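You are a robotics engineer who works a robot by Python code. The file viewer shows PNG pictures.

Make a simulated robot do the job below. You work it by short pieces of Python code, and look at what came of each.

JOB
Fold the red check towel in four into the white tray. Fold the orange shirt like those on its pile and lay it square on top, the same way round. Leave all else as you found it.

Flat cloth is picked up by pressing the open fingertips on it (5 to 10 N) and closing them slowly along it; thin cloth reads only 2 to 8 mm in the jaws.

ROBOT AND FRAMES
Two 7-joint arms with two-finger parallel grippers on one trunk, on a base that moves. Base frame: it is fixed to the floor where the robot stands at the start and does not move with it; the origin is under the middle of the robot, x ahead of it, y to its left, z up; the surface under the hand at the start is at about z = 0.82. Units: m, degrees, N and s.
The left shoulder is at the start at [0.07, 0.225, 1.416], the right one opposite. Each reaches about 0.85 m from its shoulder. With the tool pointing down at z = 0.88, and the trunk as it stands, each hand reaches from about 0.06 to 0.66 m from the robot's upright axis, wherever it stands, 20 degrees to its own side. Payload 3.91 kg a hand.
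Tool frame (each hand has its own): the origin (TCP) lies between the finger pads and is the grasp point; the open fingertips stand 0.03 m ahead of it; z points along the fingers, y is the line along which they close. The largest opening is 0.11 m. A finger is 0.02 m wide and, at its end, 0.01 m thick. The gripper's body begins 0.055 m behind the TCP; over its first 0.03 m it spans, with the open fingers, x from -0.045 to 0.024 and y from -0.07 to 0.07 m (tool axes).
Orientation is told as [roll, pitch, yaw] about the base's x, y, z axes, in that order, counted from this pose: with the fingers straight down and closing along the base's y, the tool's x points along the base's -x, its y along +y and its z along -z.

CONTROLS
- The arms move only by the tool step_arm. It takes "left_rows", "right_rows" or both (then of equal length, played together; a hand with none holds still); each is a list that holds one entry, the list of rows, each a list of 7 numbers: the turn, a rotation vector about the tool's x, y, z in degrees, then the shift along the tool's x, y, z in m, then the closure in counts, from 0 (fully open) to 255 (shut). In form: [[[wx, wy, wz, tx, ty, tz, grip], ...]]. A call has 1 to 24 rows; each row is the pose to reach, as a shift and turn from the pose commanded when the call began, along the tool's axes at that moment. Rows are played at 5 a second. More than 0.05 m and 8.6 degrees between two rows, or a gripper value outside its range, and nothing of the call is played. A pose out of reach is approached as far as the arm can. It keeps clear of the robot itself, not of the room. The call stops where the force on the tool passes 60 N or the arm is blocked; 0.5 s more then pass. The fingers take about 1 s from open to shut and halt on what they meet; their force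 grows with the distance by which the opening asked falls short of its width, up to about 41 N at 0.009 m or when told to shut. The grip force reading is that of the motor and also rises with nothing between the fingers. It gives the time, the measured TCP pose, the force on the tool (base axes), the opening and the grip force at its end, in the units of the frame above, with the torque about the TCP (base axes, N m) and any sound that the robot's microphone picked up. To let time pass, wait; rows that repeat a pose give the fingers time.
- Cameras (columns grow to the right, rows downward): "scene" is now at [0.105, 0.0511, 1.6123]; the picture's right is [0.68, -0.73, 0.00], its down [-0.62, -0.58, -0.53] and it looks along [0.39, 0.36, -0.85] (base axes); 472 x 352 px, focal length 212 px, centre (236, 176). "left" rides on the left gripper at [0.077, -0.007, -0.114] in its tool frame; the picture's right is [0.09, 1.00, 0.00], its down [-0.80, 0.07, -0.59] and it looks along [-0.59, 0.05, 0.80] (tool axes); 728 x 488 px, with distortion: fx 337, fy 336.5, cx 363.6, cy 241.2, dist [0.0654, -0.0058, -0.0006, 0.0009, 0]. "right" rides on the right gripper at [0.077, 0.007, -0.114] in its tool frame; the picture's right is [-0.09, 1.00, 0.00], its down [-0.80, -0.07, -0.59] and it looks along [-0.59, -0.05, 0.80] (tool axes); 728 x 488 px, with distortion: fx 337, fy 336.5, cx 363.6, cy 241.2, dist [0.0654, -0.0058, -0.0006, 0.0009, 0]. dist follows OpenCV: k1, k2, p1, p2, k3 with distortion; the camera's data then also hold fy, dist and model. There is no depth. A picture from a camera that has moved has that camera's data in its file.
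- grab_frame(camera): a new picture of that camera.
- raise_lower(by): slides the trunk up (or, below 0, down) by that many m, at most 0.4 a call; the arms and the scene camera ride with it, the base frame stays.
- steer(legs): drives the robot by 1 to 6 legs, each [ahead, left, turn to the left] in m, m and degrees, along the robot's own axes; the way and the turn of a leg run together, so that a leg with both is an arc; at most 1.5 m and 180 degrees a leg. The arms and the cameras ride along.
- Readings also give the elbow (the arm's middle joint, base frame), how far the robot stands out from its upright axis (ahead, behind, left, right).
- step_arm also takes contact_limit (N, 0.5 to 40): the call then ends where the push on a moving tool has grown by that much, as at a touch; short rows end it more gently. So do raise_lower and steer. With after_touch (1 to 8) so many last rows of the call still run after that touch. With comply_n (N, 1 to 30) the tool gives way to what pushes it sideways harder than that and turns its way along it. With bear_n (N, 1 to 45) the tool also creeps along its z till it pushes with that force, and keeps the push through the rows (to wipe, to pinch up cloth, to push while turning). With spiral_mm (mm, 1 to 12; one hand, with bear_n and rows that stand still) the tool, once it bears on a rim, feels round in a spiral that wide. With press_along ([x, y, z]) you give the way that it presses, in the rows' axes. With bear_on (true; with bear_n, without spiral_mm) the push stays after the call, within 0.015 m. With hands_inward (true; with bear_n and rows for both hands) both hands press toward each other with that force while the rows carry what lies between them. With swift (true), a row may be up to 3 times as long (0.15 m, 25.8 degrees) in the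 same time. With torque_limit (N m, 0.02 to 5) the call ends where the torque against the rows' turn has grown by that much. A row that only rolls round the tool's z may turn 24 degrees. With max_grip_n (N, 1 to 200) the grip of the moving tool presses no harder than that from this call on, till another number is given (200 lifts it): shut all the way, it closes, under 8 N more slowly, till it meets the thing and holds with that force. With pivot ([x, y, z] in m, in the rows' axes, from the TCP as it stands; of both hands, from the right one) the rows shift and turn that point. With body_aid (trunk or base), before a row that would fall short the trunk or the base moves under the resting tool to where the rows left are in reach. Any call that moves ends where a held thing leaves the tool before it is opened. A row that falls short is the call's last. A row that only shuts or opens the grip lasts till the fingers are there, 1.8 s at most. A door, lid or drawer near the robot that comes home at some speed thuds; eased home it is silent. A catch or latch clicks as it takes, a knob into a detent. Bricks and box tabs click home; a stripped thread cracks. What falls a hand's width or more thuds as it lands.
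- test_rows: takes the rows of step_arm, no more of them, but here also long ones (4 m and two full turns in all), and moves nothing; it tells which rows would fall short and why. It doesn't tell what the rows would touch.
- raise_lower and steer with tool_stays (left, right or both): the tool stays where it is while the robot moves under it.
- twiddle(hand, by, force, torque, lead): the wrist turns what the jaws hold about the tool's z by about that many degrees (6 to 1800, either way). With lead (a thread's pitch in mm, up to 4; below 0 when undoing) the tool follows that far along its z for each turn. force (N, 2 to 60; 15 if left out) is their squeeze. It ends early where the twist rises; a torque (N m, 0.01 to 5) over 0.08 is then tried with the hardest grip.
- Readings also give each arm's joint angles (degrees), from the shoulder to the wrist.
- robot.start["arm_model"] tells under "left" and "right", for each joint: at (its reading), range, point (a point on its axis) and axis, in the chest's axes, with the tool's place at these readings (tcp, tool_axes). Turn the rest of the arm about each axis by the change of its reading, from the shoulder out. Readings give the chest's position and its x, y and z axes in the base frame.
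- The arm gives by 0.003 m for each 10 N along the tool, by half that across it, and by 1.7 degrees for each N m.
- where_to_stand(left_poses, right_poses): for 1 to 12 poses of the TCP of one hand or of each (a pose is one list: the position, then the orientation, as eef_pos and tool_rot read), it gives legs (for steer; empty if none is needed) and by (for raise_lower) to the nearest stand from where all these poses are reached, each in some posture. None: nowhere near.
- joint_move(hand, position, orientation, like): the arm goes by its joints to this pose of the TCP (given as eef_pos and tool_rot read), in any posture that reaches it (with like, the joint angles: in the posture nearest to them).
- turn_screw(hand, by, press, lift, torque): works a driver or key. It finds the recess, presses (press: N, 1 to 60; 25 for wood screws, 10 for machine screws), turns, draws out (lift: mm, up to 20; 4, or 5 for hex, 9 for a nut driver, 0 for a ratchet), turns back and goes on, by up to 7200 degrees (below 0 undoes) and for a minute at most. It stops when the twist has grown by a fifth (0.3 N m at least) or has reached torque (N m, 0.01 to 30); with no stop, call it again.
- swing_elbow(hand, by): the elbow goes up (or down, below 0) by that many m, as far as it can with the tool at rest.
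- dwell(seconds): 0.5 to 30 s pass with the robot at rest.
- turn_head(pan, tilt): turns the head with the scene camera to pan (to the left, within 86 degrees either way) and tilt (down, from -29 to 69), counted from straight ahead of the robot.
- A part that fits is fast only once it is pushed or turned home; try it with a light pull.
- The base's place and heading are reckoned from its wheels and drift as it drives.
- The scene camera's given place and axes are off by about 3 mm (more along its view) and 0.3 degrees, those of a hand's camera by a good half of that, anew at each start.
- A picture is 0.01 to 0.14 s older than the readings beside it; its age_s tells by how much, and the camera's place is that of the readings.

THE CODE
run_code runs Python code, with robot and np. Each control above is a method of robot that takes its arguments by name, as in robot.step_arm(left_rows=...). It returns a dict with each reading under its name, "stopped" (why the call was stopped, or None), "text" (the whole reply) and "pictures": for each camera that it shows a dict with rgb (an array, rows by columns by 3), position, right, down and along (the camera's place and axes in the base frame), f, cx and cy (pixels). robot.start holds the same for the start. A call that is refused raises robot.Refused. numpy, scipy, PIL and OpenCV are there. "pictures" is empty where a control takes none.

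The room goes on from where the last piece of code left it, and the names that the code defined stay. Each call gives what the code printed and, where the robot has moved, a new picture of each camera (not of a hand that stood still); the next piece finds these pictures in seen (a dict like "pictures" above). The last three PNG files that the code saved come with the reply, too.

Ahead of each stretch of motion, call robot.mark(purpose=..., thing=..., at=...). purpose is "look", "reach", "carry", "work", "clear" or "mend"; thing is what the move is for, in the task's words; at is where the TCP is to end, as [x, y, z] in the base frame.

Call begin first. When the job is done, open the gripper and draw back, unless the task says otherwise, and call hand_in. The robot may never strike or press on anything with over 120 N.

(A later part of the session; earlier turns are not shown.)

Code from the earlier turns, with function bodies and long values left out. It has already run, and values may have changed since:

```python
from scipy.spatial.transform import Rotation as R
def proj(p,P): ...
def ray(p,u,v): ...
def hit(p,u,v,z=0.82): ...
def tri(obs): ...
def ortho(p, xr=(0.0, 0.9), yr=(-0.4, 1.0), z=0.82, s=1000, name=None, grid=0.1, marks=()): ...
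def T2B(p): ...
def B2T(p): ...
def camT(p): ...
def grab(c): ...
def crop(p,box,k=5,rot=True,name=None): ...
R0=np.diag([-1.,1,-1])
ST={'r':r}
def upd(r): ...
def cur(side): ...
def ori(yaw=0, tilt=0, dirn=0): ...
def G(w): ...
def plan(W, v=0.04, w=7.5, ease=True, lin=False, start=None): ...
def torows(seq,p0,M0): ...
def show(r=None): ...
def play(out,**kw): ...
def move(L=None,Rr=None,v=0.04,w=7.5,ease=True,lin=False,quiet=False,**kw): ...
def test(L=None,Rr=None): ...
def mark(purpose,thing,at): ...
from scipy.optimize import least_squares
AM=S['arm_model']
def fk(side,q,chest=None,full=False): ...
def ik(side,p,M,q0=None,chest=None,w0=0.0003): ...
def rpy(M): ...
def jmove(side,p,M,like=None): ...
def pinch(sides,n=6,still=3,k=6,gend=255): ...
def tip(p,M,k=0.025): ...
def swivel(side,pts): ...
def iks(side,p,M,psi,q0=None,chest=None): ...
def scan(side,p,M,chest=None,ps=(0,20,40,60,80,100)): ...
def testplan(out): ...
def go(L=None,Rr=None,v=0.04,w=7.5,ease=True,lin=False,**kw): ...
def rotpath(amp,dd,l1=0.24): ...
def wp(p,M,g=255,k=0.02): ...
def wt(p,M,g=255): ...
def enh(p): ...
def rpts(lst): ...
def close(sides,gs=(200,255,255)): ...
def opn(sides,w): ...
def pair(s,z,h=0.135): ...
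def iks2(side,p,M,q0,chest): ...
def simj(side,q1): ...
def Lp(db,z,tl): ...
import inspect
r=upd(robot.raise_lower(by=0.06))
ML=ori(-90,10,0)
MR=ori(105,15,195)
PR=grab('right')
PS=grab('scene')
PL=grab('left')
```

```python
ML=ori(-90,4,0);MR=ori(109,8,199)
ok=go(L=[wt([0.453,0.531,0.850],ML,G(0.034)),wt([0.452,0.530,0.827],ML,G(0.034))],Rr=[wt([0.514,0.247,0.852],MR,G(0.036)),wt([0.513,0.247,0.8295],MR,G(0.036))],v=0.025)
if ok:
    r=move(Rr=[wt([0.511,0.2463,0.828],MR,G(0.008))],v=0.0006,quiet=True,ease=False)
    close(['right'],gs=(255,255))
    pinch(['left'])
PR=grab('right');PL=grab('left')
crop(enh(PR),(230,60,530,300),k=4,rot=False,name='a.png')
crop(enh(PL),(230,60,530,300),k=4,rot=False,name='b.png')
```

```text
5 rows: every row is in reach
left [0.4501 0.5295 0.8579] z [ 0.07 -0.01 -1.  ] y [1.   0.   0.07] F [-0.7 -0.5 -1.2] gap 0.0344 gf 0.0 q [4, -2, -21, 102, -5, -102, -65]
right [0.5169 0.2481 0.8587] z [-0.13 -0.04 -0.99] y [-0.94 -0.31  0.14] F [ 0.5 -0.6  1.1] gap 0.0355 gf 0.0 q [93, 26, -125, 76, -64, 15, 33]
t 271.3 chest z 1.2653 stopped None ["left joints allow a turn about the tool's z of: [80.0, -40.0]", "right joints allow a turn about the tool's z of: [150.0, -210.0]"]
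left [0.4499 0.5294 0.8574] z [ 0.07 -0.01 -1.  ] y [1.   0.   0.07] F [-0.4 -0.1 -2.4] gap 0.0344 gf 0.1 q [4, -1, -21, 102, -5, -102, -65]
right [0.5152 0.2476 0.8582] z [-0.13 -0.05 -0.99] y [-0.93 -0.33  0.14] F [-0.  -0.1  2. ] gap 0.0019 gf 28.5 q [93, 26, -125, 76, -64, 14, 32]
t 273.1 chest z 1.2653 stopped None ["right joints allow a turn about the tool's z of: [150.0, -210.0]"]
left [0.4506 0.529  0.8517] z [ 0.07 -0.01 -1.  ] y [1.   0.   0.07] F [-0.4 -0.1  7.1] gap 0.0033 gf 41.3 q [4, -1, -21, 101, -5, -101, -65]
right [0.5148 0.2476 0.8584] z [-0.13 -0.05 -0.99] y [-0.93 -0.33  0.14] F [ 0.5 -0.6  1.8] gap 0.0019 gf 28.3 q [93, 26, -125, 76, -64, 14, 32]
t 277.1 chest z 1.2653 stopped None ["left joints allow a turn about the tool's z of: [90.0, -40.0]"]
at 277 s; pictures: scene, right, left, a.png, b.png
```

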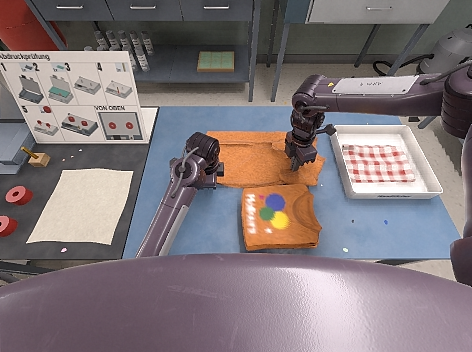

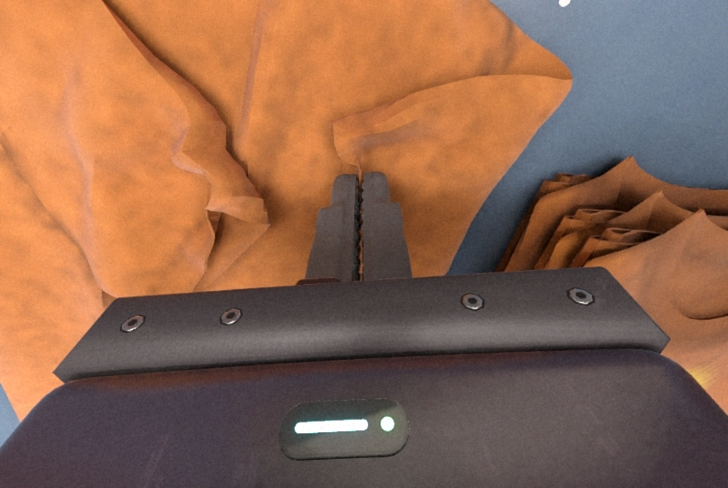

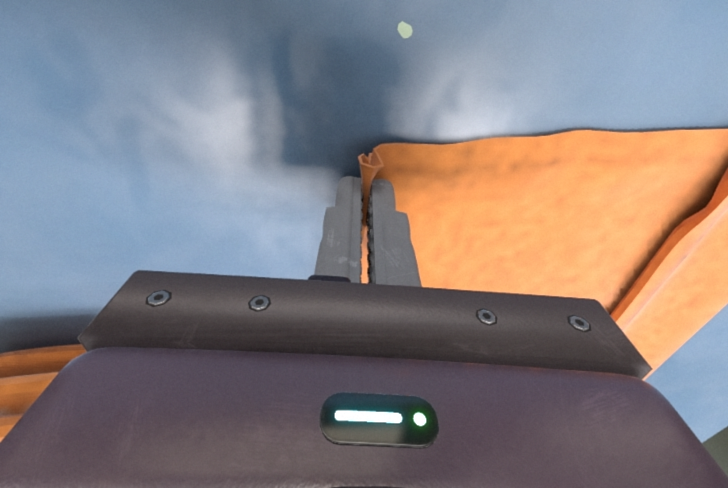

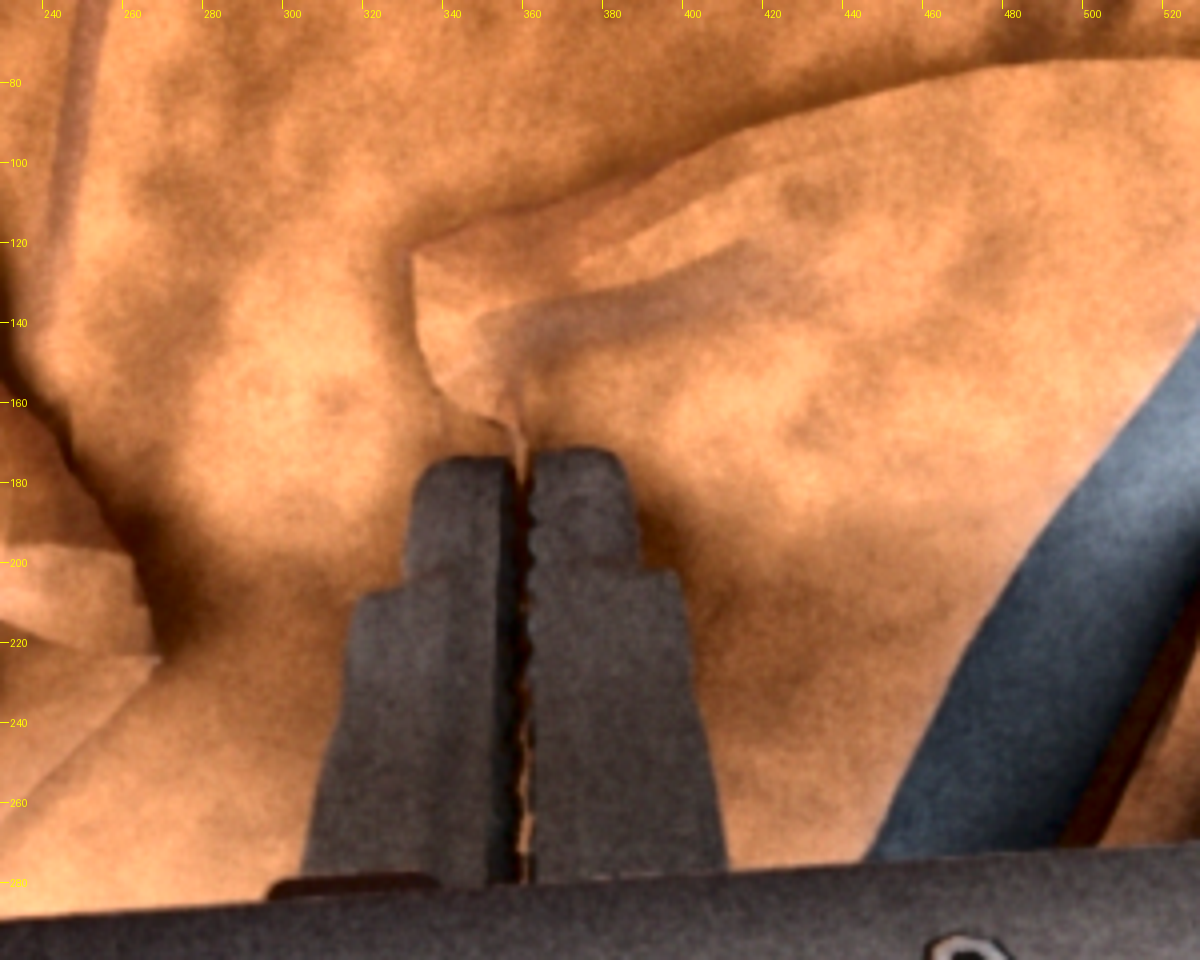

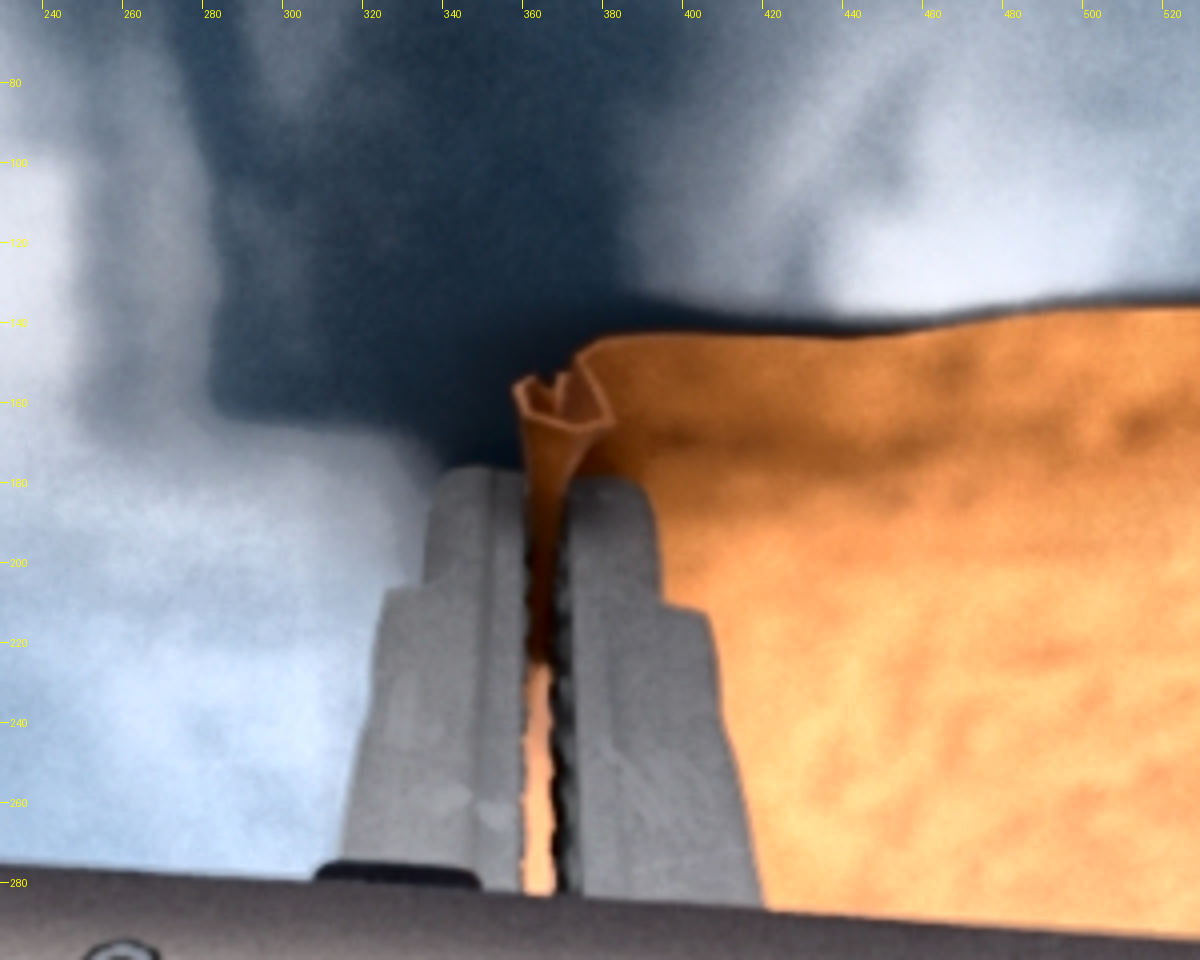

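```python
for t in (16,12,8):
    tt=test(L=[wt([0.52,0.532,0.872],ori(-90,5,180)),wt([0.567,0.535,0.840],ori(-90,t,180))])
    if 'every row' in tt['text']:break
mark('work','orange shirt near side',tip([0.567,0.535,0.84],ori(-90,t,180),0.03))
L=[wt([0.470,0.530,0.853],ori(-90,2,0)),wt([0.518,0.532,0.872],ori(-90,5,180)),wt([0.552,0.534,0.860],ori(-90,t-2,180)),wt([0.567,0.535,0.840],ori(-90,t,180))]
Rr=[wt([0.525,0.246,0.858],ori(107,10,195)),wt([0.560,0.245,0.876],ori(104,12,190)),wt([0.595,0.244,0.868],ori(101,10,185)),wt([0.612,0.243,0.854],ori(100,8,185))]
ok=go(L=L,Rr=Rr,v=0.022)
PR=grab('right');PS=grab('scene');PL=grab('left')
ortho(enh(PS),(0.35,0.8),(0.05,0.65),z=0.825,s=1600,name='a.png',grid=0.05)
ortho(enh(PR),(0.42,0.72),(0.12,0.45),z=0.83,s=2600,name='b.png',grid=0.05)
ortho(enh(PL),(0.42,0.72),(0.35,0.62),z=0.828,s=2600,name='c.png',grid=0.05)
```

```text
every row is in reach
9 rows: every row is in reach
left [0.5759 0.5348 0.8649] z [-0.28  0.   -0.96] y [ 0.96  0.   -0.28] F [-0.2  0.3 -0.6] gap 0.003 gf 41.0 q [40, -11, -6, 52, -4, -108, -73]
right [0.6166 0.2431 0.8835] z [-0.14 -0.02 -0.99] y [-0.98 -0.17  0.14] F [-0.1 -0.7  0.2] gap 0.0019 gf 27.4 q [89, 7, -133, 36, -68, 37, 24]
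t 280.0 chest z 1.2652 stopped None ["left joints allow a turn about the tool's z of: [160.0, -50.0]", "right joints allow a turn about the tool's z of: [170.0, -210.0]"]
at 280 s; pictures: scene, right, left, a.png, b.png, c.png
```

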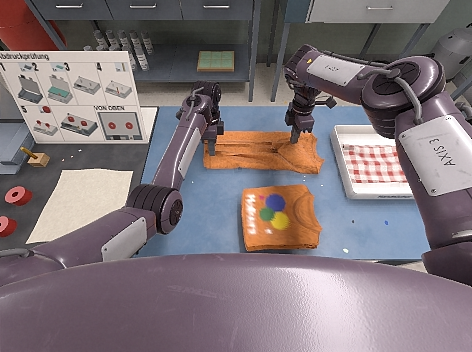

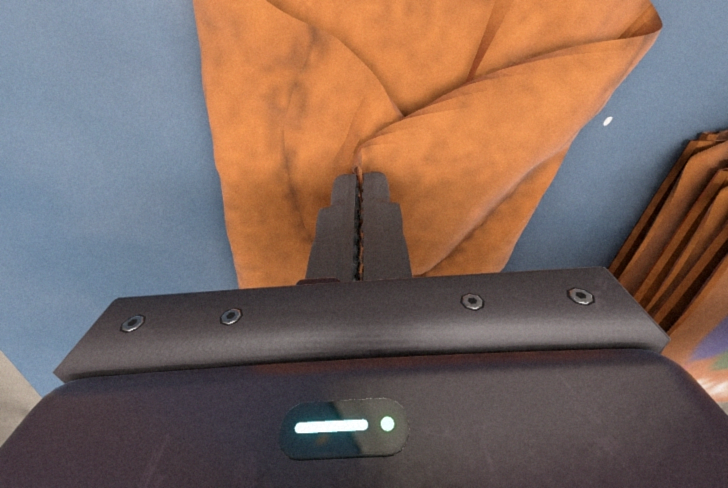

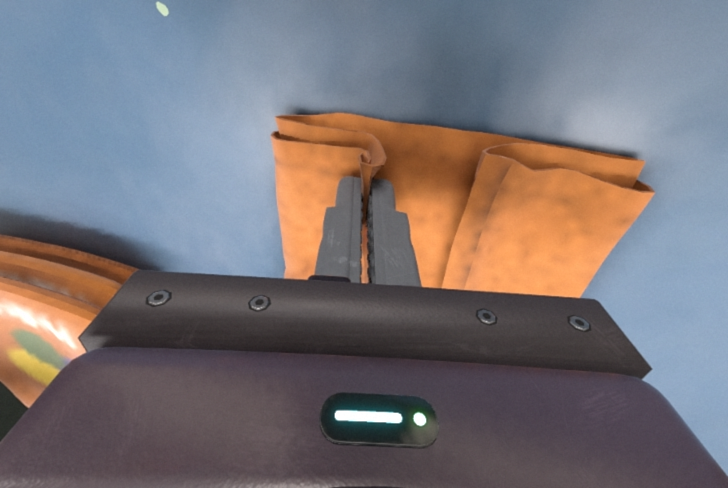

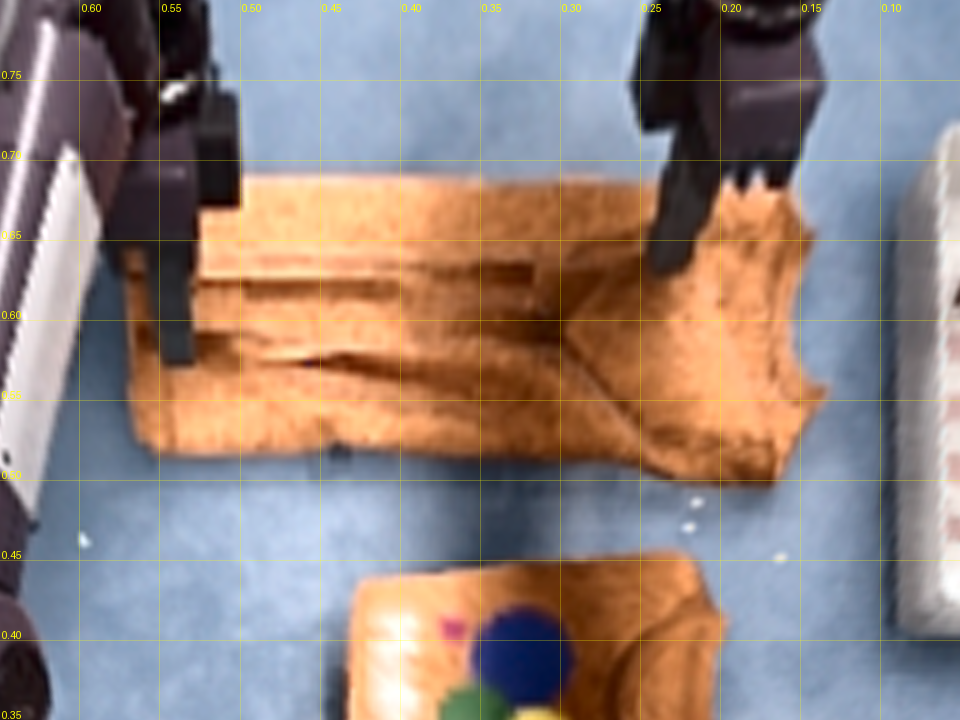

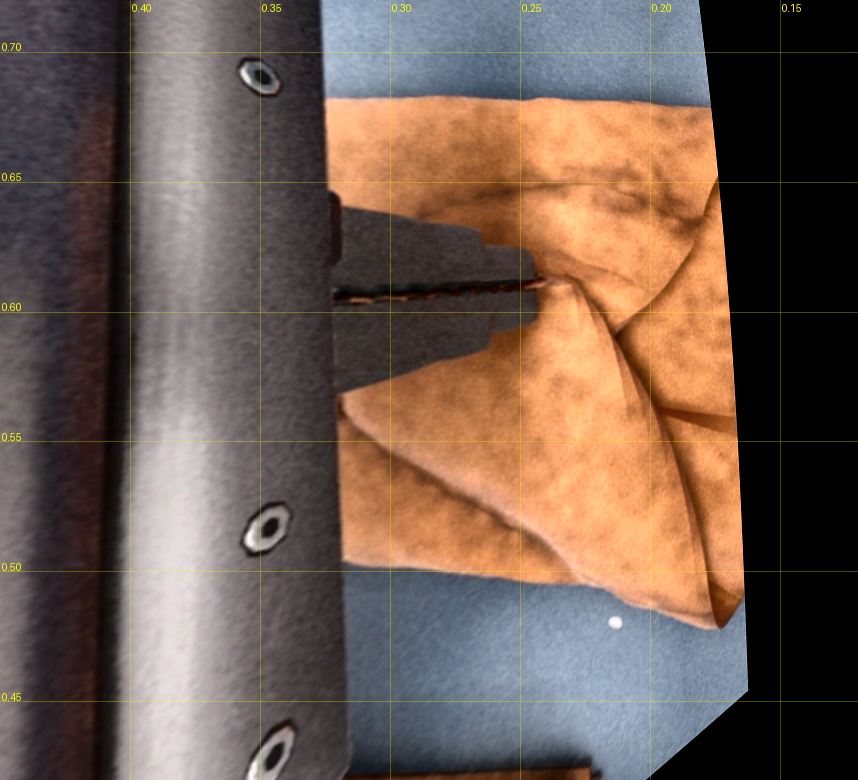

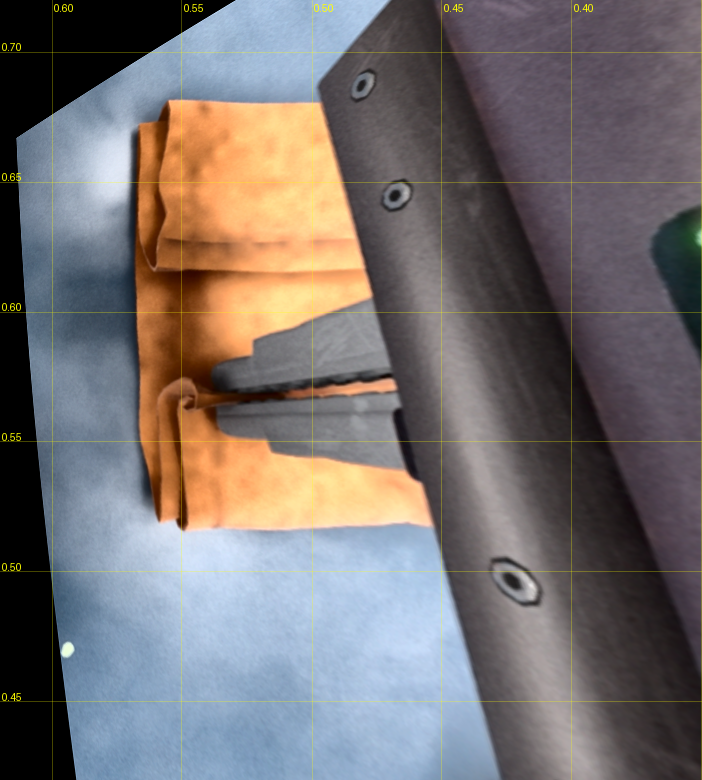

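```python
ok=go(L=[wt([0.563,0.536,0.836],ori(-90,16,180))],Rr=[wt([0.630,0.250,0.850],ori(100,4,185))],v=0.012)
PR=grab('right');PS=grab('scene')
ortho(enh(PS),(0.35,0.8),(0.05,0.65),z=0.825,s=1600,name='a.png',grid=0.05)
ortho(enh(PR),(0.42,0.72),(0.12,0.45),z=0.83,s=2600,name='b.png',grid=0.05)
```

```text
2 rows: every row is in reach
left [0.5712 0.5357 0.8647] z [-0.28  0.   -0.96] y [ 0.96  0.   -0.28] F [-0.1  0.1 -0.4] gap 0.003 gf 41.1 q [39, -11, -6, 54, -4, -109, -73]
right [0.6315 0.251  0.8798] z [-0.07 -0.01 -1.  ] y [-0.98 -0.18  0.07] F [-0.5 -0.1  0.3] gap 0.0019 gf 28.2 q [89, 8, -131, 37, -65, 32, 26]
t 280.9 chest z 1.2652 stopped None ["left joints allow a turn about the tool's z of: [160.0, -40.0]", "right joints allow a turn about the tool's z of: [170.0, -210.0]"]
at 281 s; pictures: scene, right, left, a.png, b.png
```

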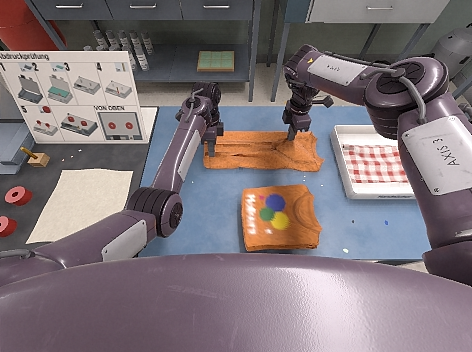

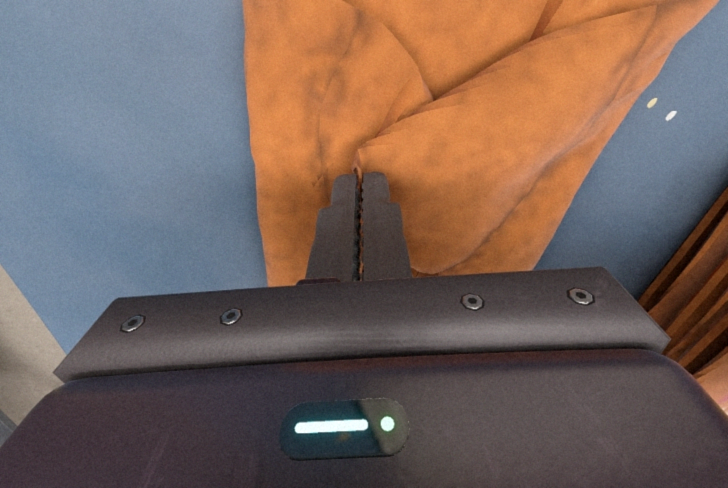

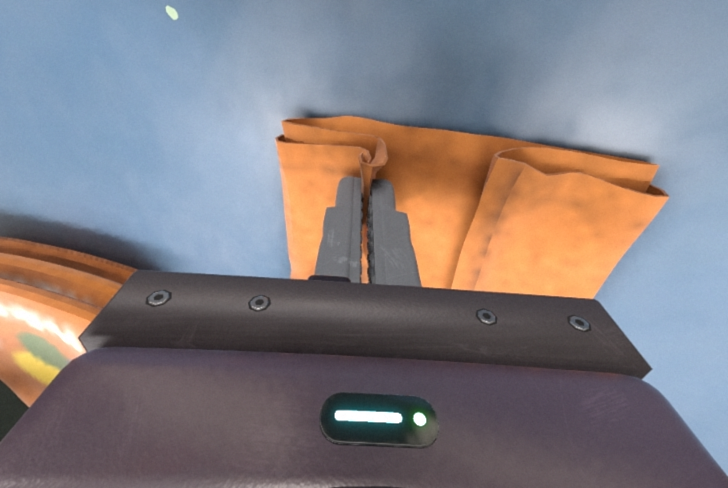

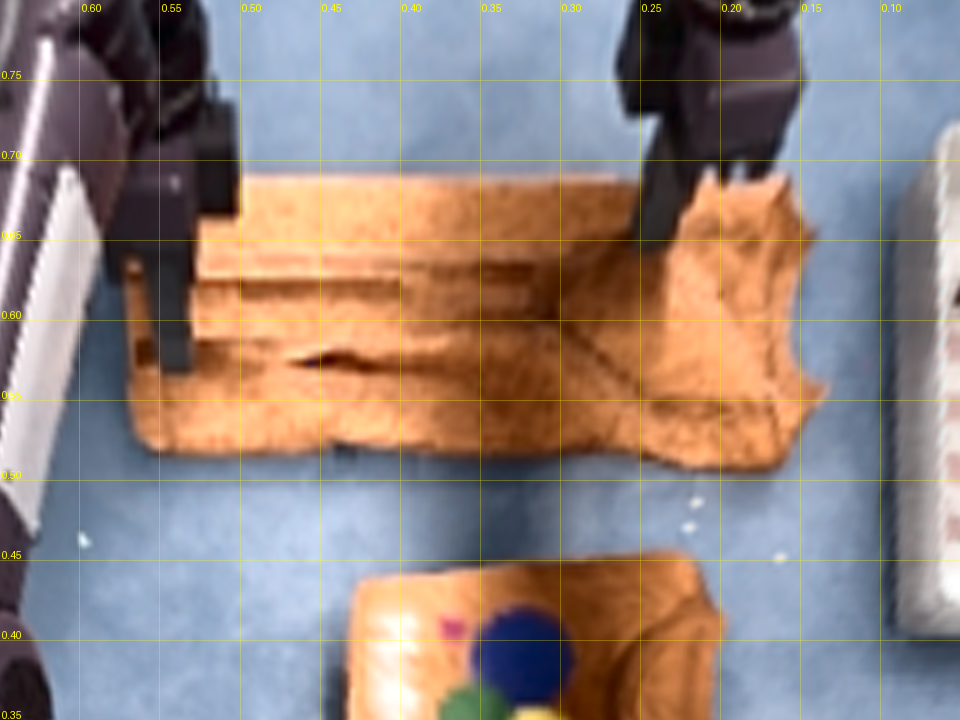

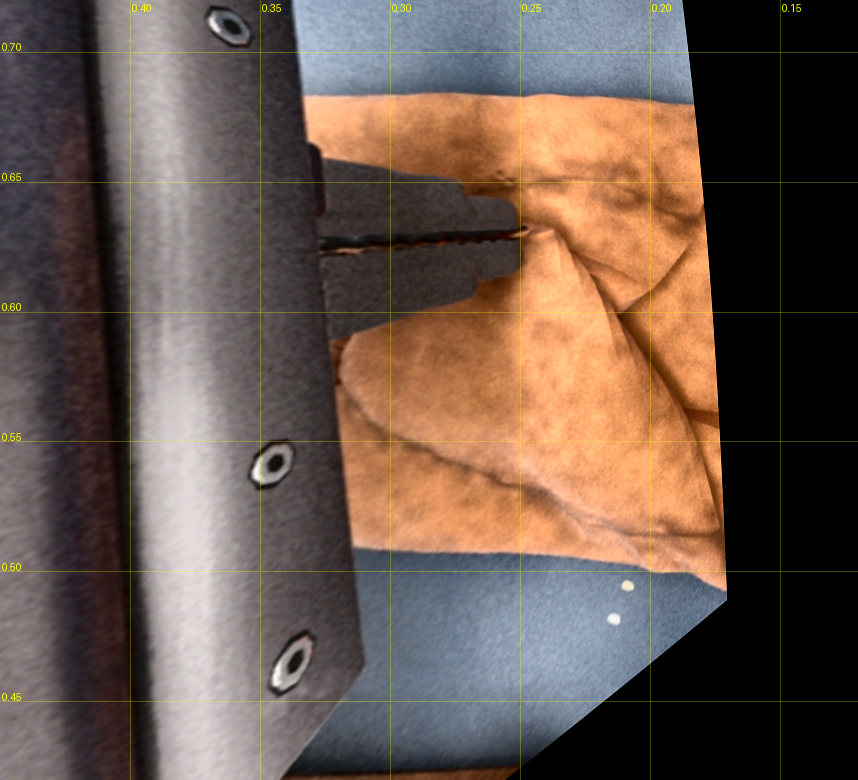

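```python
r=ST['r']
for k in ['stands out','robot x, y, heading','chest position','chest axes','trunk travel left (down, up)','left_elbow','right_elbow']:print(k,r[k])
q=np.array(r['left_joint angles']);print(np.round(fk('left',q,None,True)[2],3))
q=np.array(r['right_joint angles']);print(np.round(fk('right',q,None,True)[2],3))
```

```text
stands out [0.7, 0.26, 0.29, 0.33]
robot x, y, heading [-0.0537, 0.4451, 6.8]
chest position [-0.0459, 0.4448, 1.2652]
chest axes [[0.9926, 0.1216, -0.0053], [-0.1216, 0.9926, 0.0005], [0.0053, 0.0002, 1.0]]
trunk travel left (down, up) [-0.761, 0.179]
left_elbow [0.194, 0.641, 1.048]
right_elbow [0.344, 0.24, 1.245]
[[0.071 0.599 1.266]
 [0.07  0.669 1.266]
 [0.125 0.652 1.197]
 [0.269 0.61  1.048]
 [0.549 0.552 1.045]
 [0.621 0.532 1.05 ]
 [0.606 0.532 0.997]]
[[0.073 0.289 1.265]
 [0.073 0.219 1.265]
 [0.163 0.207 1.262]
 [0.372 0.195 1.243]
 [0.622 0.282 1.135]
 [0.642 0.249 1.071]
 [0.638 0.249 1.016]]
at 281 s; pictures: none, as the robot has not moved
```

```python
RG={s:np.array(AM[s]['range']) for s in('left','right')}
def segd(a,b,c,d):
    t=np.linspace(0,1,7)[:,None];P=a+(b-a)*t;u=d-c
    s=np.clip((P-c)@u/max(u@u,1e-9),0,1)[:,None]
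    return np.linalg.norm(P-(c+s*u),axis=1).min()
def caps(side,q,chest):
    p,M,pts=fk(side,q,chest,True)
    b=p-0.085*M[:,2]-0.01*M[:,0]
    return p,M,[(pts[1],pts[3],0.065),(pts[3],pts[4],0.05),(pts[4],pts[5],0.052),(pts[5],b,0.048),(b-0.04*M[:,1],b+0.04*M[:,1],0.038),(p+M@[0.03,0,-0.13],p+M@[0.08,0,-0.12],0.03)]
def clear(cl,cr):
    return min(segd(a,b,c,d)-r-s for a,b,r in cl for c,d,s in cr)
def pairM(phi,sL,sR,pL,pR,yL=0,yR=0):
    # phi: pair heading; s: splay (fingers toward the other hand), p: lean along closing line (toward pair's +d)
    Rz=R.from_euler('z',phi,degrees=True).as_matrix()
    ML=Rz@ori(0,pL,0)@R0.T@ori(0,sL,-90)@R0.T@ori(-90+yL)
    MR=Rz@ori(0,pR,0)@R0.T@ori(0,sR,90)@R0.T@ori(90+yR)
    return ML,MR
def pairP(c,phi,h=0.065):
    u=np.array([-np.sin(np.radians(phi)),np.cos(np.radians(phi)),0])
    return np.array(c)+h*u,np.array(c)-h*u
def best(side,tp,M,chest,q0,wq=0.0008):
    p=tp-0.03*M[:,2];rg=RG[side]
    def f(q):
        a,B=fk(side,q,chest)
        mg=np.minimum(q-rg[:,0],rg[:,1]-q)
        return np.r_[(a-p)*20,R.from_matrix(M.T@B).as_rotvec()*4,np.maximum(0,15-mg)*0.002,(q-q0)*wq*0.1]
    s=least_squares(f,np.clip(q0,rg[:,0]+1,rg[:,1]-1),bounds=(rg[:,0],rg[:,1]),max_nfev=50);e=f(s.x)
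    return s.x,np.linalg.norm(e[:3])/20,np.degrees(np.linalg.norm(e[3:6])/4),np.minimum(s.x-rg[:,0],rg[:,1]-s.x).min()
def seq(frames,qL,qR):
    for c,phi,a,bl,cz in frames:
        ch=[0.006,bl,cz];ML,MR=pairM(phi,*a);PLp,PRp=pairP(c,phi)
        qL,eL,aL,mL=best('left',PLp,ML,ch,qL);qR,eR,aR,mR=best('right',PRp,MR,ch,qR)
        cl=caps('left',qL,ch)[2];cr=caps('right',qR,ch)[2]
        print(np.round(c,2),phi,a,'| L',np.round(qL).astype(int),'e%.0f/%.0f m%.0f'%(eL*1e3,aL,mL),'| R',np.round(qR).astype(int),'e%.0f/%.0f m%.0f'%(eR*1e3,aR,mR),'clr %.3f'%clear(cl,cr))
    return qL,qR
qU=np.array([95,20,-120,70,-70,20,0.])
print('option 1')
fr=[([0.6,0.55,0.822],-90,(5,22,0,0),0.447,1.265),([0.6,0.48,0.92],-90,(12,22,0,0),0.447,1.265),([0.6,0.175,0.85],-90,(12,22,0,0),0.12,1.265),([0.6,0.175,0.822],-90,(8,22,0,0),0.12,1.265),
([0.55,0.25,1.08],-90,(20,20,0,0),0.12,1.44),([0.52,0.3,1.12],-45,(20,20,0,0),0.12,1.44),([0.5,0.35,1.12],0,(20,20,0,0),0.12,1.44),([0.42,0.4,1.12],45,(20,20,0,0),0.12,1.44),([0.34,0.42,1.12],90,(10,20,0,0),0.12,1.44),([0.34,0.3,1.0],90,(10,20,-10,-10),0.12,1.44),([0.34,0.23,0.9],90,(10,20,-20,-20),0.12,1.44)]
seq(fr,qU+[0,0,0,0,0,0,-20],qU+[0,0,0,0,0,0,110])
print('option 2')
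fr=[([0.6,0.55,0.822],90,(22,5,0,0),0.6,1.265),([0.6,0.175,0.822],90,(22,8,0,0),0.3,1.265),
([0.55,0.25,1.08],90,(20,20,0,0),0.3,1.44),([0.52,0.3,1.12],45,(20,20,0,0),0.3,1.44),([0.5,0.35,1.12],0,(20,20,0,0),0.3,1.44),([0.42,0.4,1.12],-45,(20,20,0,0),0.3,1.44),([0.34,0.42,1.12],-90,(20,10,0,0),0.3,1.44),([0.34,0.3,1.0],-90,(20,10,10,10),0.3,1.44),([0.34,0.23,0.9],-90,(20,10,20,20),0.3,1.44)]
seq(fr,qU+[0,0,0,0,0,0,110],qU+[0,0,0,0,0,0,-20])
```

```text
option 1
[0.6  0.55 0.82] -90 (5, 22, 0, 0) | L [  80  -10 -147   17  -52   48  -40] e14/5 m0 | R [  73   -8 -101   60  -65  -30  155] e0/0 m15 clr -0.038
[0.6  0.48 0.92] -90 (12, 22, 0, 0) | L [  92  -14 -147   24  -57   57  -36] e24/10 m0 | R [ 87   7 -99  84 -75 -23 166] e0/0 m6 clr -0.035
[0.6  0.18 0.85] -90 (12, 22, 0, 0) | L [  84  -13 -147   20  -53   53  -36] e27/10 m0 | R [ 76   2 -98  73 -70 -32 158] e0/0 m14 clr -0.028
[0.6  0.18 0.82] -90 (8, 22, 0, 0) | L [  80  -13 -147   18  -51   49  -35] e23/8 m0 | R [  73    2 -100   70  -65  -32  155] e0/0 m17 clr -0.025
[0.55 0.25 1.08] -90 (20, 20, 0, 0) | L [  91   -6 -147   28  -70   60  -52] e15/7 m0 | R [ 81 -11 -95  71 -81 -27 170] e0/0 m2 clr -0.042
[0.52 0.3  1.12] -45 (20, 20, 0, 0) | L [ 103   24 -132   57  -69   49  -13] e0/0 m15 | R [ 87   2 -95  86 -69 -15 127] e0/0 m15 clr 0.094
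[0.5  0.35 1.12] 0 (20, 20, 0, 0) | L [ 107   61 -122   91  -62   25   33] e0/0 m22 | R [  93   -4 -103   67  -59   13   76] e0/0 m19 clr 0.094
[0.42 0.4  1.12] 45 (20, 20, 0, 0) | L [ 109   99 -117  128  -66   -1   72] e0/0 m16 | R [ 100  -23 -122   50  -47   44   45] e11/4 m0 clr 0.099
[0.34 0.42 1.12] 90 (10, 20, 0, 0) | L [ 128  100 -136  144  -84  -14  135] e15/3 m0 | R [  93  -23 -105   55  -61   28   -2] e51/19 m0 clr 0.047
[0.34 0.3  1.  ] 90 (10, 20, -10, -10) | L [  71   72 -115  137  -44  -36  138] e0/0 m7 | R [ 72 -23 -96  40 -83   1 -24] e33/13 m0 clr 0.056
[0.34 0.23 0.9 ] 90 (10, 20, -20, -20) | L [  56   56 -119  118  -15  -32  124] e0/0 m26 | R [  26  -23  -38   43   -8  -99 -125] e25/7 m0 clr 0.057
option 2
[0.6  0.55 0.82] 90 (22, 5, 0, 0) | L [  76    3 -103   73  -64  -30  157] e0/0 m15 | R [  80  -15 -147   17  -51   47  -35] e20/7 m0 clr -0.030
[0.6  0.18 0.82] 90 (22, 8, 0, 0) | L [ 62  -9 -83  55 -67 -46 141] e0/0 m14 | R [  80   -8 -147   18  -53   49  -42] e18/7 m0 clr -0.027
[0.55 0.25 1.08] 90 (20, 20, 0, 0) | L [ 82   6 -96  89 -80 -28 172] e0/0 m0 | R [  92  -13 -147   28  -63   62  -39] e20/9 m0 clr -0.024
[0.52 0.3  1.12] 45 (20, 20, 0, 0) | L [ 86  38 -94 111 -67 -14 115] e0/0 m17 | R [  98    5 -121   51  -69   45    4] e0/0 m15 clr 0.094
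[0.5  0.35 1.12] 0 (20, 20, 0, 0) | L [ 91  45 -99  97 -65  12  54] e0/0 m19 | R [  93   28 -102   93  -61   11   66] e0/0 m23 clr 0.094
[0.42 0.4  1.12] -45 (20, 20, 0, 0) | L [ 102   38 -115   91  -69   29    9] e0/0 m15 | R [  92   16 -100  118  -69  -19  144] e0/0 m15 clr 0.094
[0.34 0.42 1.12] -90 (20, 10, 0, 0) | L [ 109   24 -124   98  -69   33  -21] e0/0 m15 | R [ 71   2 -86 103 -84 -20 172] e44/22 m0 clr 0.028
[0.34 0.3  1.  ] -90 (20, 10, 10, 10) | L [  90   10 -123   81  -54   27  -18] e0/0 m24 | R [ 55  18 -93 111 -84 -43 172] e30/15 m0 clr 0.056
[0.34 0.23 0.9 ] -90 (20, 10, 20, 20) | L [  73    0 -126   60  -41   29  -25] e0/0 m21 | R [  47   16 -102   95  -84  -54  172] e19/8 m0 clr 0.065
at 281 s; pictures: none, as the robot has not moved
```

```python
def opt(c,phi,bl,cz,q0,pd=(0,0),h=0.065,wl=1.0,wy=1.0,cmin=0.025,bd=0.006,wq=0.00015,fixb=True):
    PLp,PRp=pairP(c,phi,h);M0=pairM(phi,0,0,*pd)
    rg=np.r_[RG['left'],RG['right']];ch=[bd,bl,cz]
    def f(q):
        pl,Ml,cl=caps('left',q[:7],ch);pr,Mr,cr=caps('right',q[7:],ch)
        mg=np.minimum(q-rg[:,0],rg[:,1]-q)
        dd=np.array([segd(a,b,c_,d)-r-s for a,b,r in cl[1:] for c_,d,s in cr[1:]])
        w=np.array([wl,wl,wy])*0.1
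        return np.r_[(pl+0.03*Ml[:,2]-PLp)*30,(pr+0.03*Mr[:,2]-PRp)*30,R.from_matrix(M0[0].T@Ml).as_rotvec()*w,R.from_matrix(M0[1].T@Mr).as_rotvec()*w,np.maximum(0,10-mg)*0.01,np.maximum(0,cmin-dd)*10,(q-q0)*wq]
    s=least_squares(f,np.clip(q0,rg[:,0]+1,rg[:,1]-1),bounds=(rg[:,0],rg[:,1]),max_nfev=30);q=s.x
    out=[]
    txt=''
    for sd,qq in(('left',q[:7]),('right',q[7:])):
        p,M=fk(sd,qq,ch);z=M[:,2];tilt=np.degrees(np.arccos(-z[2]));dirn=np.degrees(np.arctan2(z[1],z[0]))
        Y=ori(0,tilt,dirn)@R0.T;yaw=R.from_matrix(Y.T@M@R0.T).as_euler('zyx',degrees=True)[0]
        txt+=' | %s ori(%.0f,%.0f,%.0f) %s'%(sd[0],yaw,tilt,dirn,np.round(qq).astype(int));out.append((yaw,tilt,dirn))
    print(np.round(c,2),phi,bl,cz,txt,'clr %.3f'%clear(caps('left',q[:7],ch)[2],caps('right',q[7:],ch)[2]))
    return q,out
import time;t0=time.time()
qLn=np.array(ST['r']['left_joint angles'],float)
for nm,q0 in(('L down',np.r_[qLn+[0,0,0,0,0,0,-80],73,0,-100,60,-65,-30,150]),('L up',np.r_[85,5,-130,30,-60,35,-35,73,0,-100,60,-65,-30,150])):
    print(nm)
    for bl in (0.447,0.35):
        opt([0.6,0.55,0.822],-90,bl,1.265,q0)
print('opt2')
for nm,q0 in(('L up',np.r_[73,0,-100,60,-65,-30,150,85,5,-130,30,-60,35,-35]),):
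    for bl in (0.55,0.65):
        opt([0.6,0.55,0.822],90,bl,1.265,q0)
print(time.time()-t0)
```

```text
L down
[0.6  0.55 0.82] -90 0.447 1.265  | l ori(180,8,-71) [  49   -5   -1   36  -29  -81 -147] | r ori(-0,14,69) [ 71  -2 -91  53 -64 -11 141] clr 0.025
[0.6  0.55 0.82] -90 0.35 1.265  | l ori(180,5,-67) [  49    3    3   37  -36  -83 -149] | r ori(-0,22,60) [ 64 -13 -83  43 -56 -21 133] clr 0.025
L up
[0.6  0.55 0.82] -90 0.447 1.265  | l ori(-180,11,-61) [  82    3 -123   30  -53   28  -49] | r ori(-0,14,55) [ 69  -1 -90  57 -64 -17 142] clr 0.025
[0.6  0.55 0.82] -90 0.35 1.265  | l ori(-180,4,-33) [  82    6 -130   27  -56   31  -55] | r ori(-0,22,53) [ 65 -13 -87  45 -55 -22 136] clr 0.025
opt2
[0.6  0.55 0.82] 90 0.55 1.265  | l ori(0,13,-46) [ 72  17 -93  74 -64 -17 143] | r ori(-180,15,59) [  78  -10 -125   21  -49   30  -42] clr 0.025
[0.6  0.55 0.82] 90 0.65 1.265  | l ori(0,13,-54) [ 67  -1 -85  56 -67 -21 139] | r ori(180,12,59) [  81    2 -120   30  -54   25  -51] clr 0.025
1.9964849948883057
at 281 s; pictures: none, as the robot has not moved
```

```python
def run(fr,q):
    res=[]
    for c,phi,bl,cz,pd in fr:
        q,o=opt(c,phi,bl,cz,q,pd);res.append((q,o))
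    return res
q1=np.r_[82,3,-123,30,-53,28,-49,69,-1,-90,57,-64,-17,142.]
for b in (0.15,0.25):
    print('option 1 base',b)
    fr=[([0.6,0.55,0.822],-90,0.447,1.265,(0,0)),([0.6,0.48,0.92],-90,0.447,1.265,(0,0)),([0.6,0.175,0.85],-90,b,1.265,(15,15)),([0.6,0.175,0.822],-90,b,1.265,(0,0)),
    ([0.58,0.28,1.06],-90,b,1.42,(0,0)),([0.54,0.32,1.10],-45,b,1.42,(0,0)),([0.5,0.35,1.12],0,b,1.42,(0,0)),([0.42,0.4,1.12],45,b,1.42,(0,0)),([0.34,0.42,1.12],90,b,1.42,(0,0)),([0.34,0.3,1.0],90,b,1.42,(-10,-10)),([0.34,0.23,0.9],90,b,1.42,(-25,-25))]
    run(fr,q1)
q2=np.r_[72,17,-93,74,-64,-17,143,78,-10,-125,21,-49,30,-42.]
for b in (0.3,):
    print('option 2 base',b)
    fr=[([0.6,0.55,0.822],90,0.55,1.265,(0,0)),([0.6,0.48,0.92],90,0.55,1.265,(0,0)),([0.6,0.175,0.85],90,b,1.265,(-15,-15)),([0.6,0.175,0.822],90,b,1.265,(0,0)),
    ([0.58,0.28,1.06],90,b,1.42,(0,0)),([0.54,0.32,1.10],45,b,1.42,(0,0)),([0.5,0.35,1.12],0,b,1.42,(0,0)),([0.42,0.4,1.12],-45,b,1.42,(0,0)),([0.34,0.42,1.12],-90,b,1.42,(0,0)),([0.34,0.3,1.0],-90,b,1.42,(10,10)),([0.34,0.23,0.9],-90,b,1.42,(25,25))]
    run(fr,q2)
```

```text
option 1 base 0.15
[0.6  0.55 0.82] -90 0.447 1.265  | l ori(-180,11,-58) [  80    3 -115   28  -58   22  -56] | r ori(-0,13,52) [ 66  -3 -82  54 -68 -24 137] clr 0.025
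[0.6  0.48 0.92] -90 0.447 1.265  | l ori(-180,11,-59) [  88   -4 -105   27  -71   17  -56] | r ori(0,12,50) [ 83  12 -91  77 -74  -9 153] clr 0.025
[0.6  0.18 0.85] -90 0.15 1.265  | l ori(-179,20,-71) [ 78   0 -99  25 -61  17 -60] | r ori(2,9,5) [ 77   4 -96  66 -74 -16 149] clr 0.025
[0.6  0.18 0.82] -90 0.15 1.265  | l ori(180,14,-52) [  76   -8 -104   17  -60   13  -61] | r ori(-0,13,31) [ 73  10 -95  71 -65 -19 147] clr 0.025
[0.58 0.28 1.06] -90 0.15 1.42  | l ori(180,7,-99) [  89    6 -113   33  -73   25  -60] | r ori(0,15,64) [ 79  -2 -88  65 -72 -11 153] clr 0.025
[0.54 0.32 1.1 ] -45 0.15 1.42  | l ori(-135,5,164) [ 104   22 -126   65  -72   27   -4] | r ori(45,5,59) [  95  -11 -104   63  -74   11  120] clr 0.025
[0.5  0.35 1.12] 0 0.15 1.42  | l ori(-90,1,-135) [ 114   46 -126   97  -70   15   48] | r ori(90,5,67) [  98  -13 -105   60  -74   15   75] clr 0.025
[0.42 0.4  1.12] 45 0.15 1.42  | l ori(-46,2,-118) [ 128   69 -136  124  -74    8   95] | r ori(135,15,75) [ 92 -13 -97  64 -70   4  35] clr 0.034
[0.34 0.42 1.12] 90 0.15 1.42  | l ori(-1,15,169) [ 130   62 -139  135  -77   16  154] | r ori(179,33,116) [ 87 -14 -97  62 -57  21  -8] clr 0.025
[0.34 0.3  1.  ] 90 0.15 1.42  | l ori(-0,13,-91) [  93   58 -130  134  -48  -18  154] | r ori(180,5,127) [  79  -13 -103   65  -73   -1  -11] clr 0.025
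[0.34 0.23 0.9 ] 90 0.15 1.42  | l ori(1,26,-82) [  71   49 -131  118  -16  -21  137] | r ori(-180,7,-82) [  67  -13 -108   56  -74  -15  -18] clr 0.025
option 1 base 0.25
[0.6  0.55 0.82] -90 0.447 1.265  | l ori(-180,11,-58) [  80    3 -115   28  -58   22  -56] | r ori(-0,13,52) [ 66  -3 -82  54 -68 -24 137] clr 0.025
[0.6  0.48 0.92] -90 0.447 1.265  | l ori(-180,11,-59) [  88   -4 -105   27  -71   17  -56] | r ori(0,12,50) [ 83  12 -91  77 -74  -9 153] clr 0.025
[0.6  0.18 0.85] -90 0.25 1.265  | l ori(-179,28,-73) [  77  -10 -110   20  -47   28  -46] | r ori(1,10,-23) [  81   17 -101   78  -74  -15  149] clr 0.025
[0.6  0.18 0.82] -90 0.25 1.265  | l ori(-180,22,-60) [  78  -13 -130   24  -36   30  -29] | r ori(0,12,16) [  77   24 -101   82  -63  -18  146] clr 0.025
[0.58 0.28 1.06] -90 0.25 1.42  | l ori(-180,10,-86) [  96   -3 -135   43  -48   41  -29] | r ori(0,13,58) [ 84  14 -96  82 -69  -7 157] clr 0.025
[0.54 0.32 1.1 ] -45 0.25 1.42  | l ori(-135,3,-126) [ 109   12 -133   70  -57   33   15] | r ori(45,4,49) [  97    8 -105   82  -74    7  120] clr 0.025
[0.5  0.35 1.12] 0 0.25 1.42  | l ori(-90,3,-110) [ 117   31 -130   99  -60   21   64] | r ori(90,3,79) [ 101    4 -108   78  -73   15   75] clr 0.025
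[0.42 0.4  1.12] 45 0.25 1.42  | l ori(-45,3,-123) [ 122   51 -129  127  -66   11  116] | r ori(135,5,105) [ 100   -5 -105   74  -73   16   35] clr 0.024
[0.34 0.42 1.12] 90 0.25 1.42  | l ori(-2,18,-148) [ 106   61 -112  135  -74   17  162] | r ori(-180,21,148) [  97  -13 -105   64  -70   33  -10] clr 0.025
[0.34 0.3  1.  ] 90 0.25 1.42  | l ori(-2,17,-83) [  72   45 -107  131  -55  -27  162] | r ori(180,8,-112) [  88   -8 -114   77  -74    6   -4] clr 0.025
[0.34 0.23 0.9 ] 90 0.25 1.42  | l ori(1,25,-82) [  56   35 -112  112  -30  -31  144] | r ori(180,17,-94) [  75   -8 -122   67  -74   -4  -10] clr 0.025
option 2 base 0.3
[0.6  0.55 0.82] 90 0.55 1.265  | l ori(0,13,-53) [ 67  17 -86  73 -67 -19 139] | r ori(-180,15,61) [  79  -11 -131   21  -46   34  -38] clr 0.025
[0.6  0.48 0.92] 90 0.55 1.265  | l ori(-0,16,-62) [ 77  10 -83  74 -74 -13 149] | r ori(-180,10,87) [  94   -4 -134   32  -56   45  -41] clr 0.025
[0.6  0.18 0.85] 90 0.3 1.265  | l ori(1,25,-72) [ 65   7 -81  66 -59 -16 138] | r ori(-179,7,-33) [  85   -4 -131   29  -62   26  -47] clr 0.025
[0.6  0.18 0.82] 90 0.3 1.265  | l ori(0,15,-56) [ 65  -4 -80  53 -66 -25 135] | r ori(180,9,59) [  82    3 -124   29  -54   28  -51] clr 0.025
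[0.58 0.28 1.06] 90 0.3 1.42  | l ori(-0,11,-55) [ 81  16 -92  82 -74  -9 154] | r ori(180,10,70) [  89   -2 -112   36  -66   22  -46] clr 0.025
[0.54 0.32 1.1 ] 45 0.3 1.42  | l ori(-46,5,-68) [  96   27 -103   94  -74    4  112] | r ori(135,2,173) [ 100   -3 -121   52  -72   29   11] clr 0.025
[0.5  0.35 1.12] 0 0.3 1.42  | l ori(-90,4,-81) [ 102   32 -108   95  -74   10   64] | r ori(90,3,143) [ 107    9 -115   83  -69   22   74] clr 0.025
[0.42 0.4  1.12] -45 0.3 1.42  | l ori(-135,5,-133) [ 105   38 -111  102  -74   14   19] | r ori(48,2,124) [ 102    5 -103  102  -74   10  139] clr 0.025
[0.34 0.42 1.12] -90 0.3 1.42  | l ori(-179,8,-160) [ 107   36 -112  112  -73   16  -15] | r ori(25,26,107) [ 73  14 -83 116 -74  -9 163] clr 0.025
[0.34 0.3  1.  ] -90 0.3 1.42  | l ori(180,11,-102) [  88   21 -113  100  -56   -1  -12] | r ori(12,14,97) [ 62  29 -92 120 -74 -27 162] clr 0.025
[0.34 0.23 0.9 ] -90 0.3 1.42  | l ori(180,25,-92) [  69   17 -112   85  -37   -6  -28] | r ori(9,2,-82) [  57   25 -104  107  -74  -37  162] clr 0.025
at 281 s; pictures: none, as the robot has not moved
```

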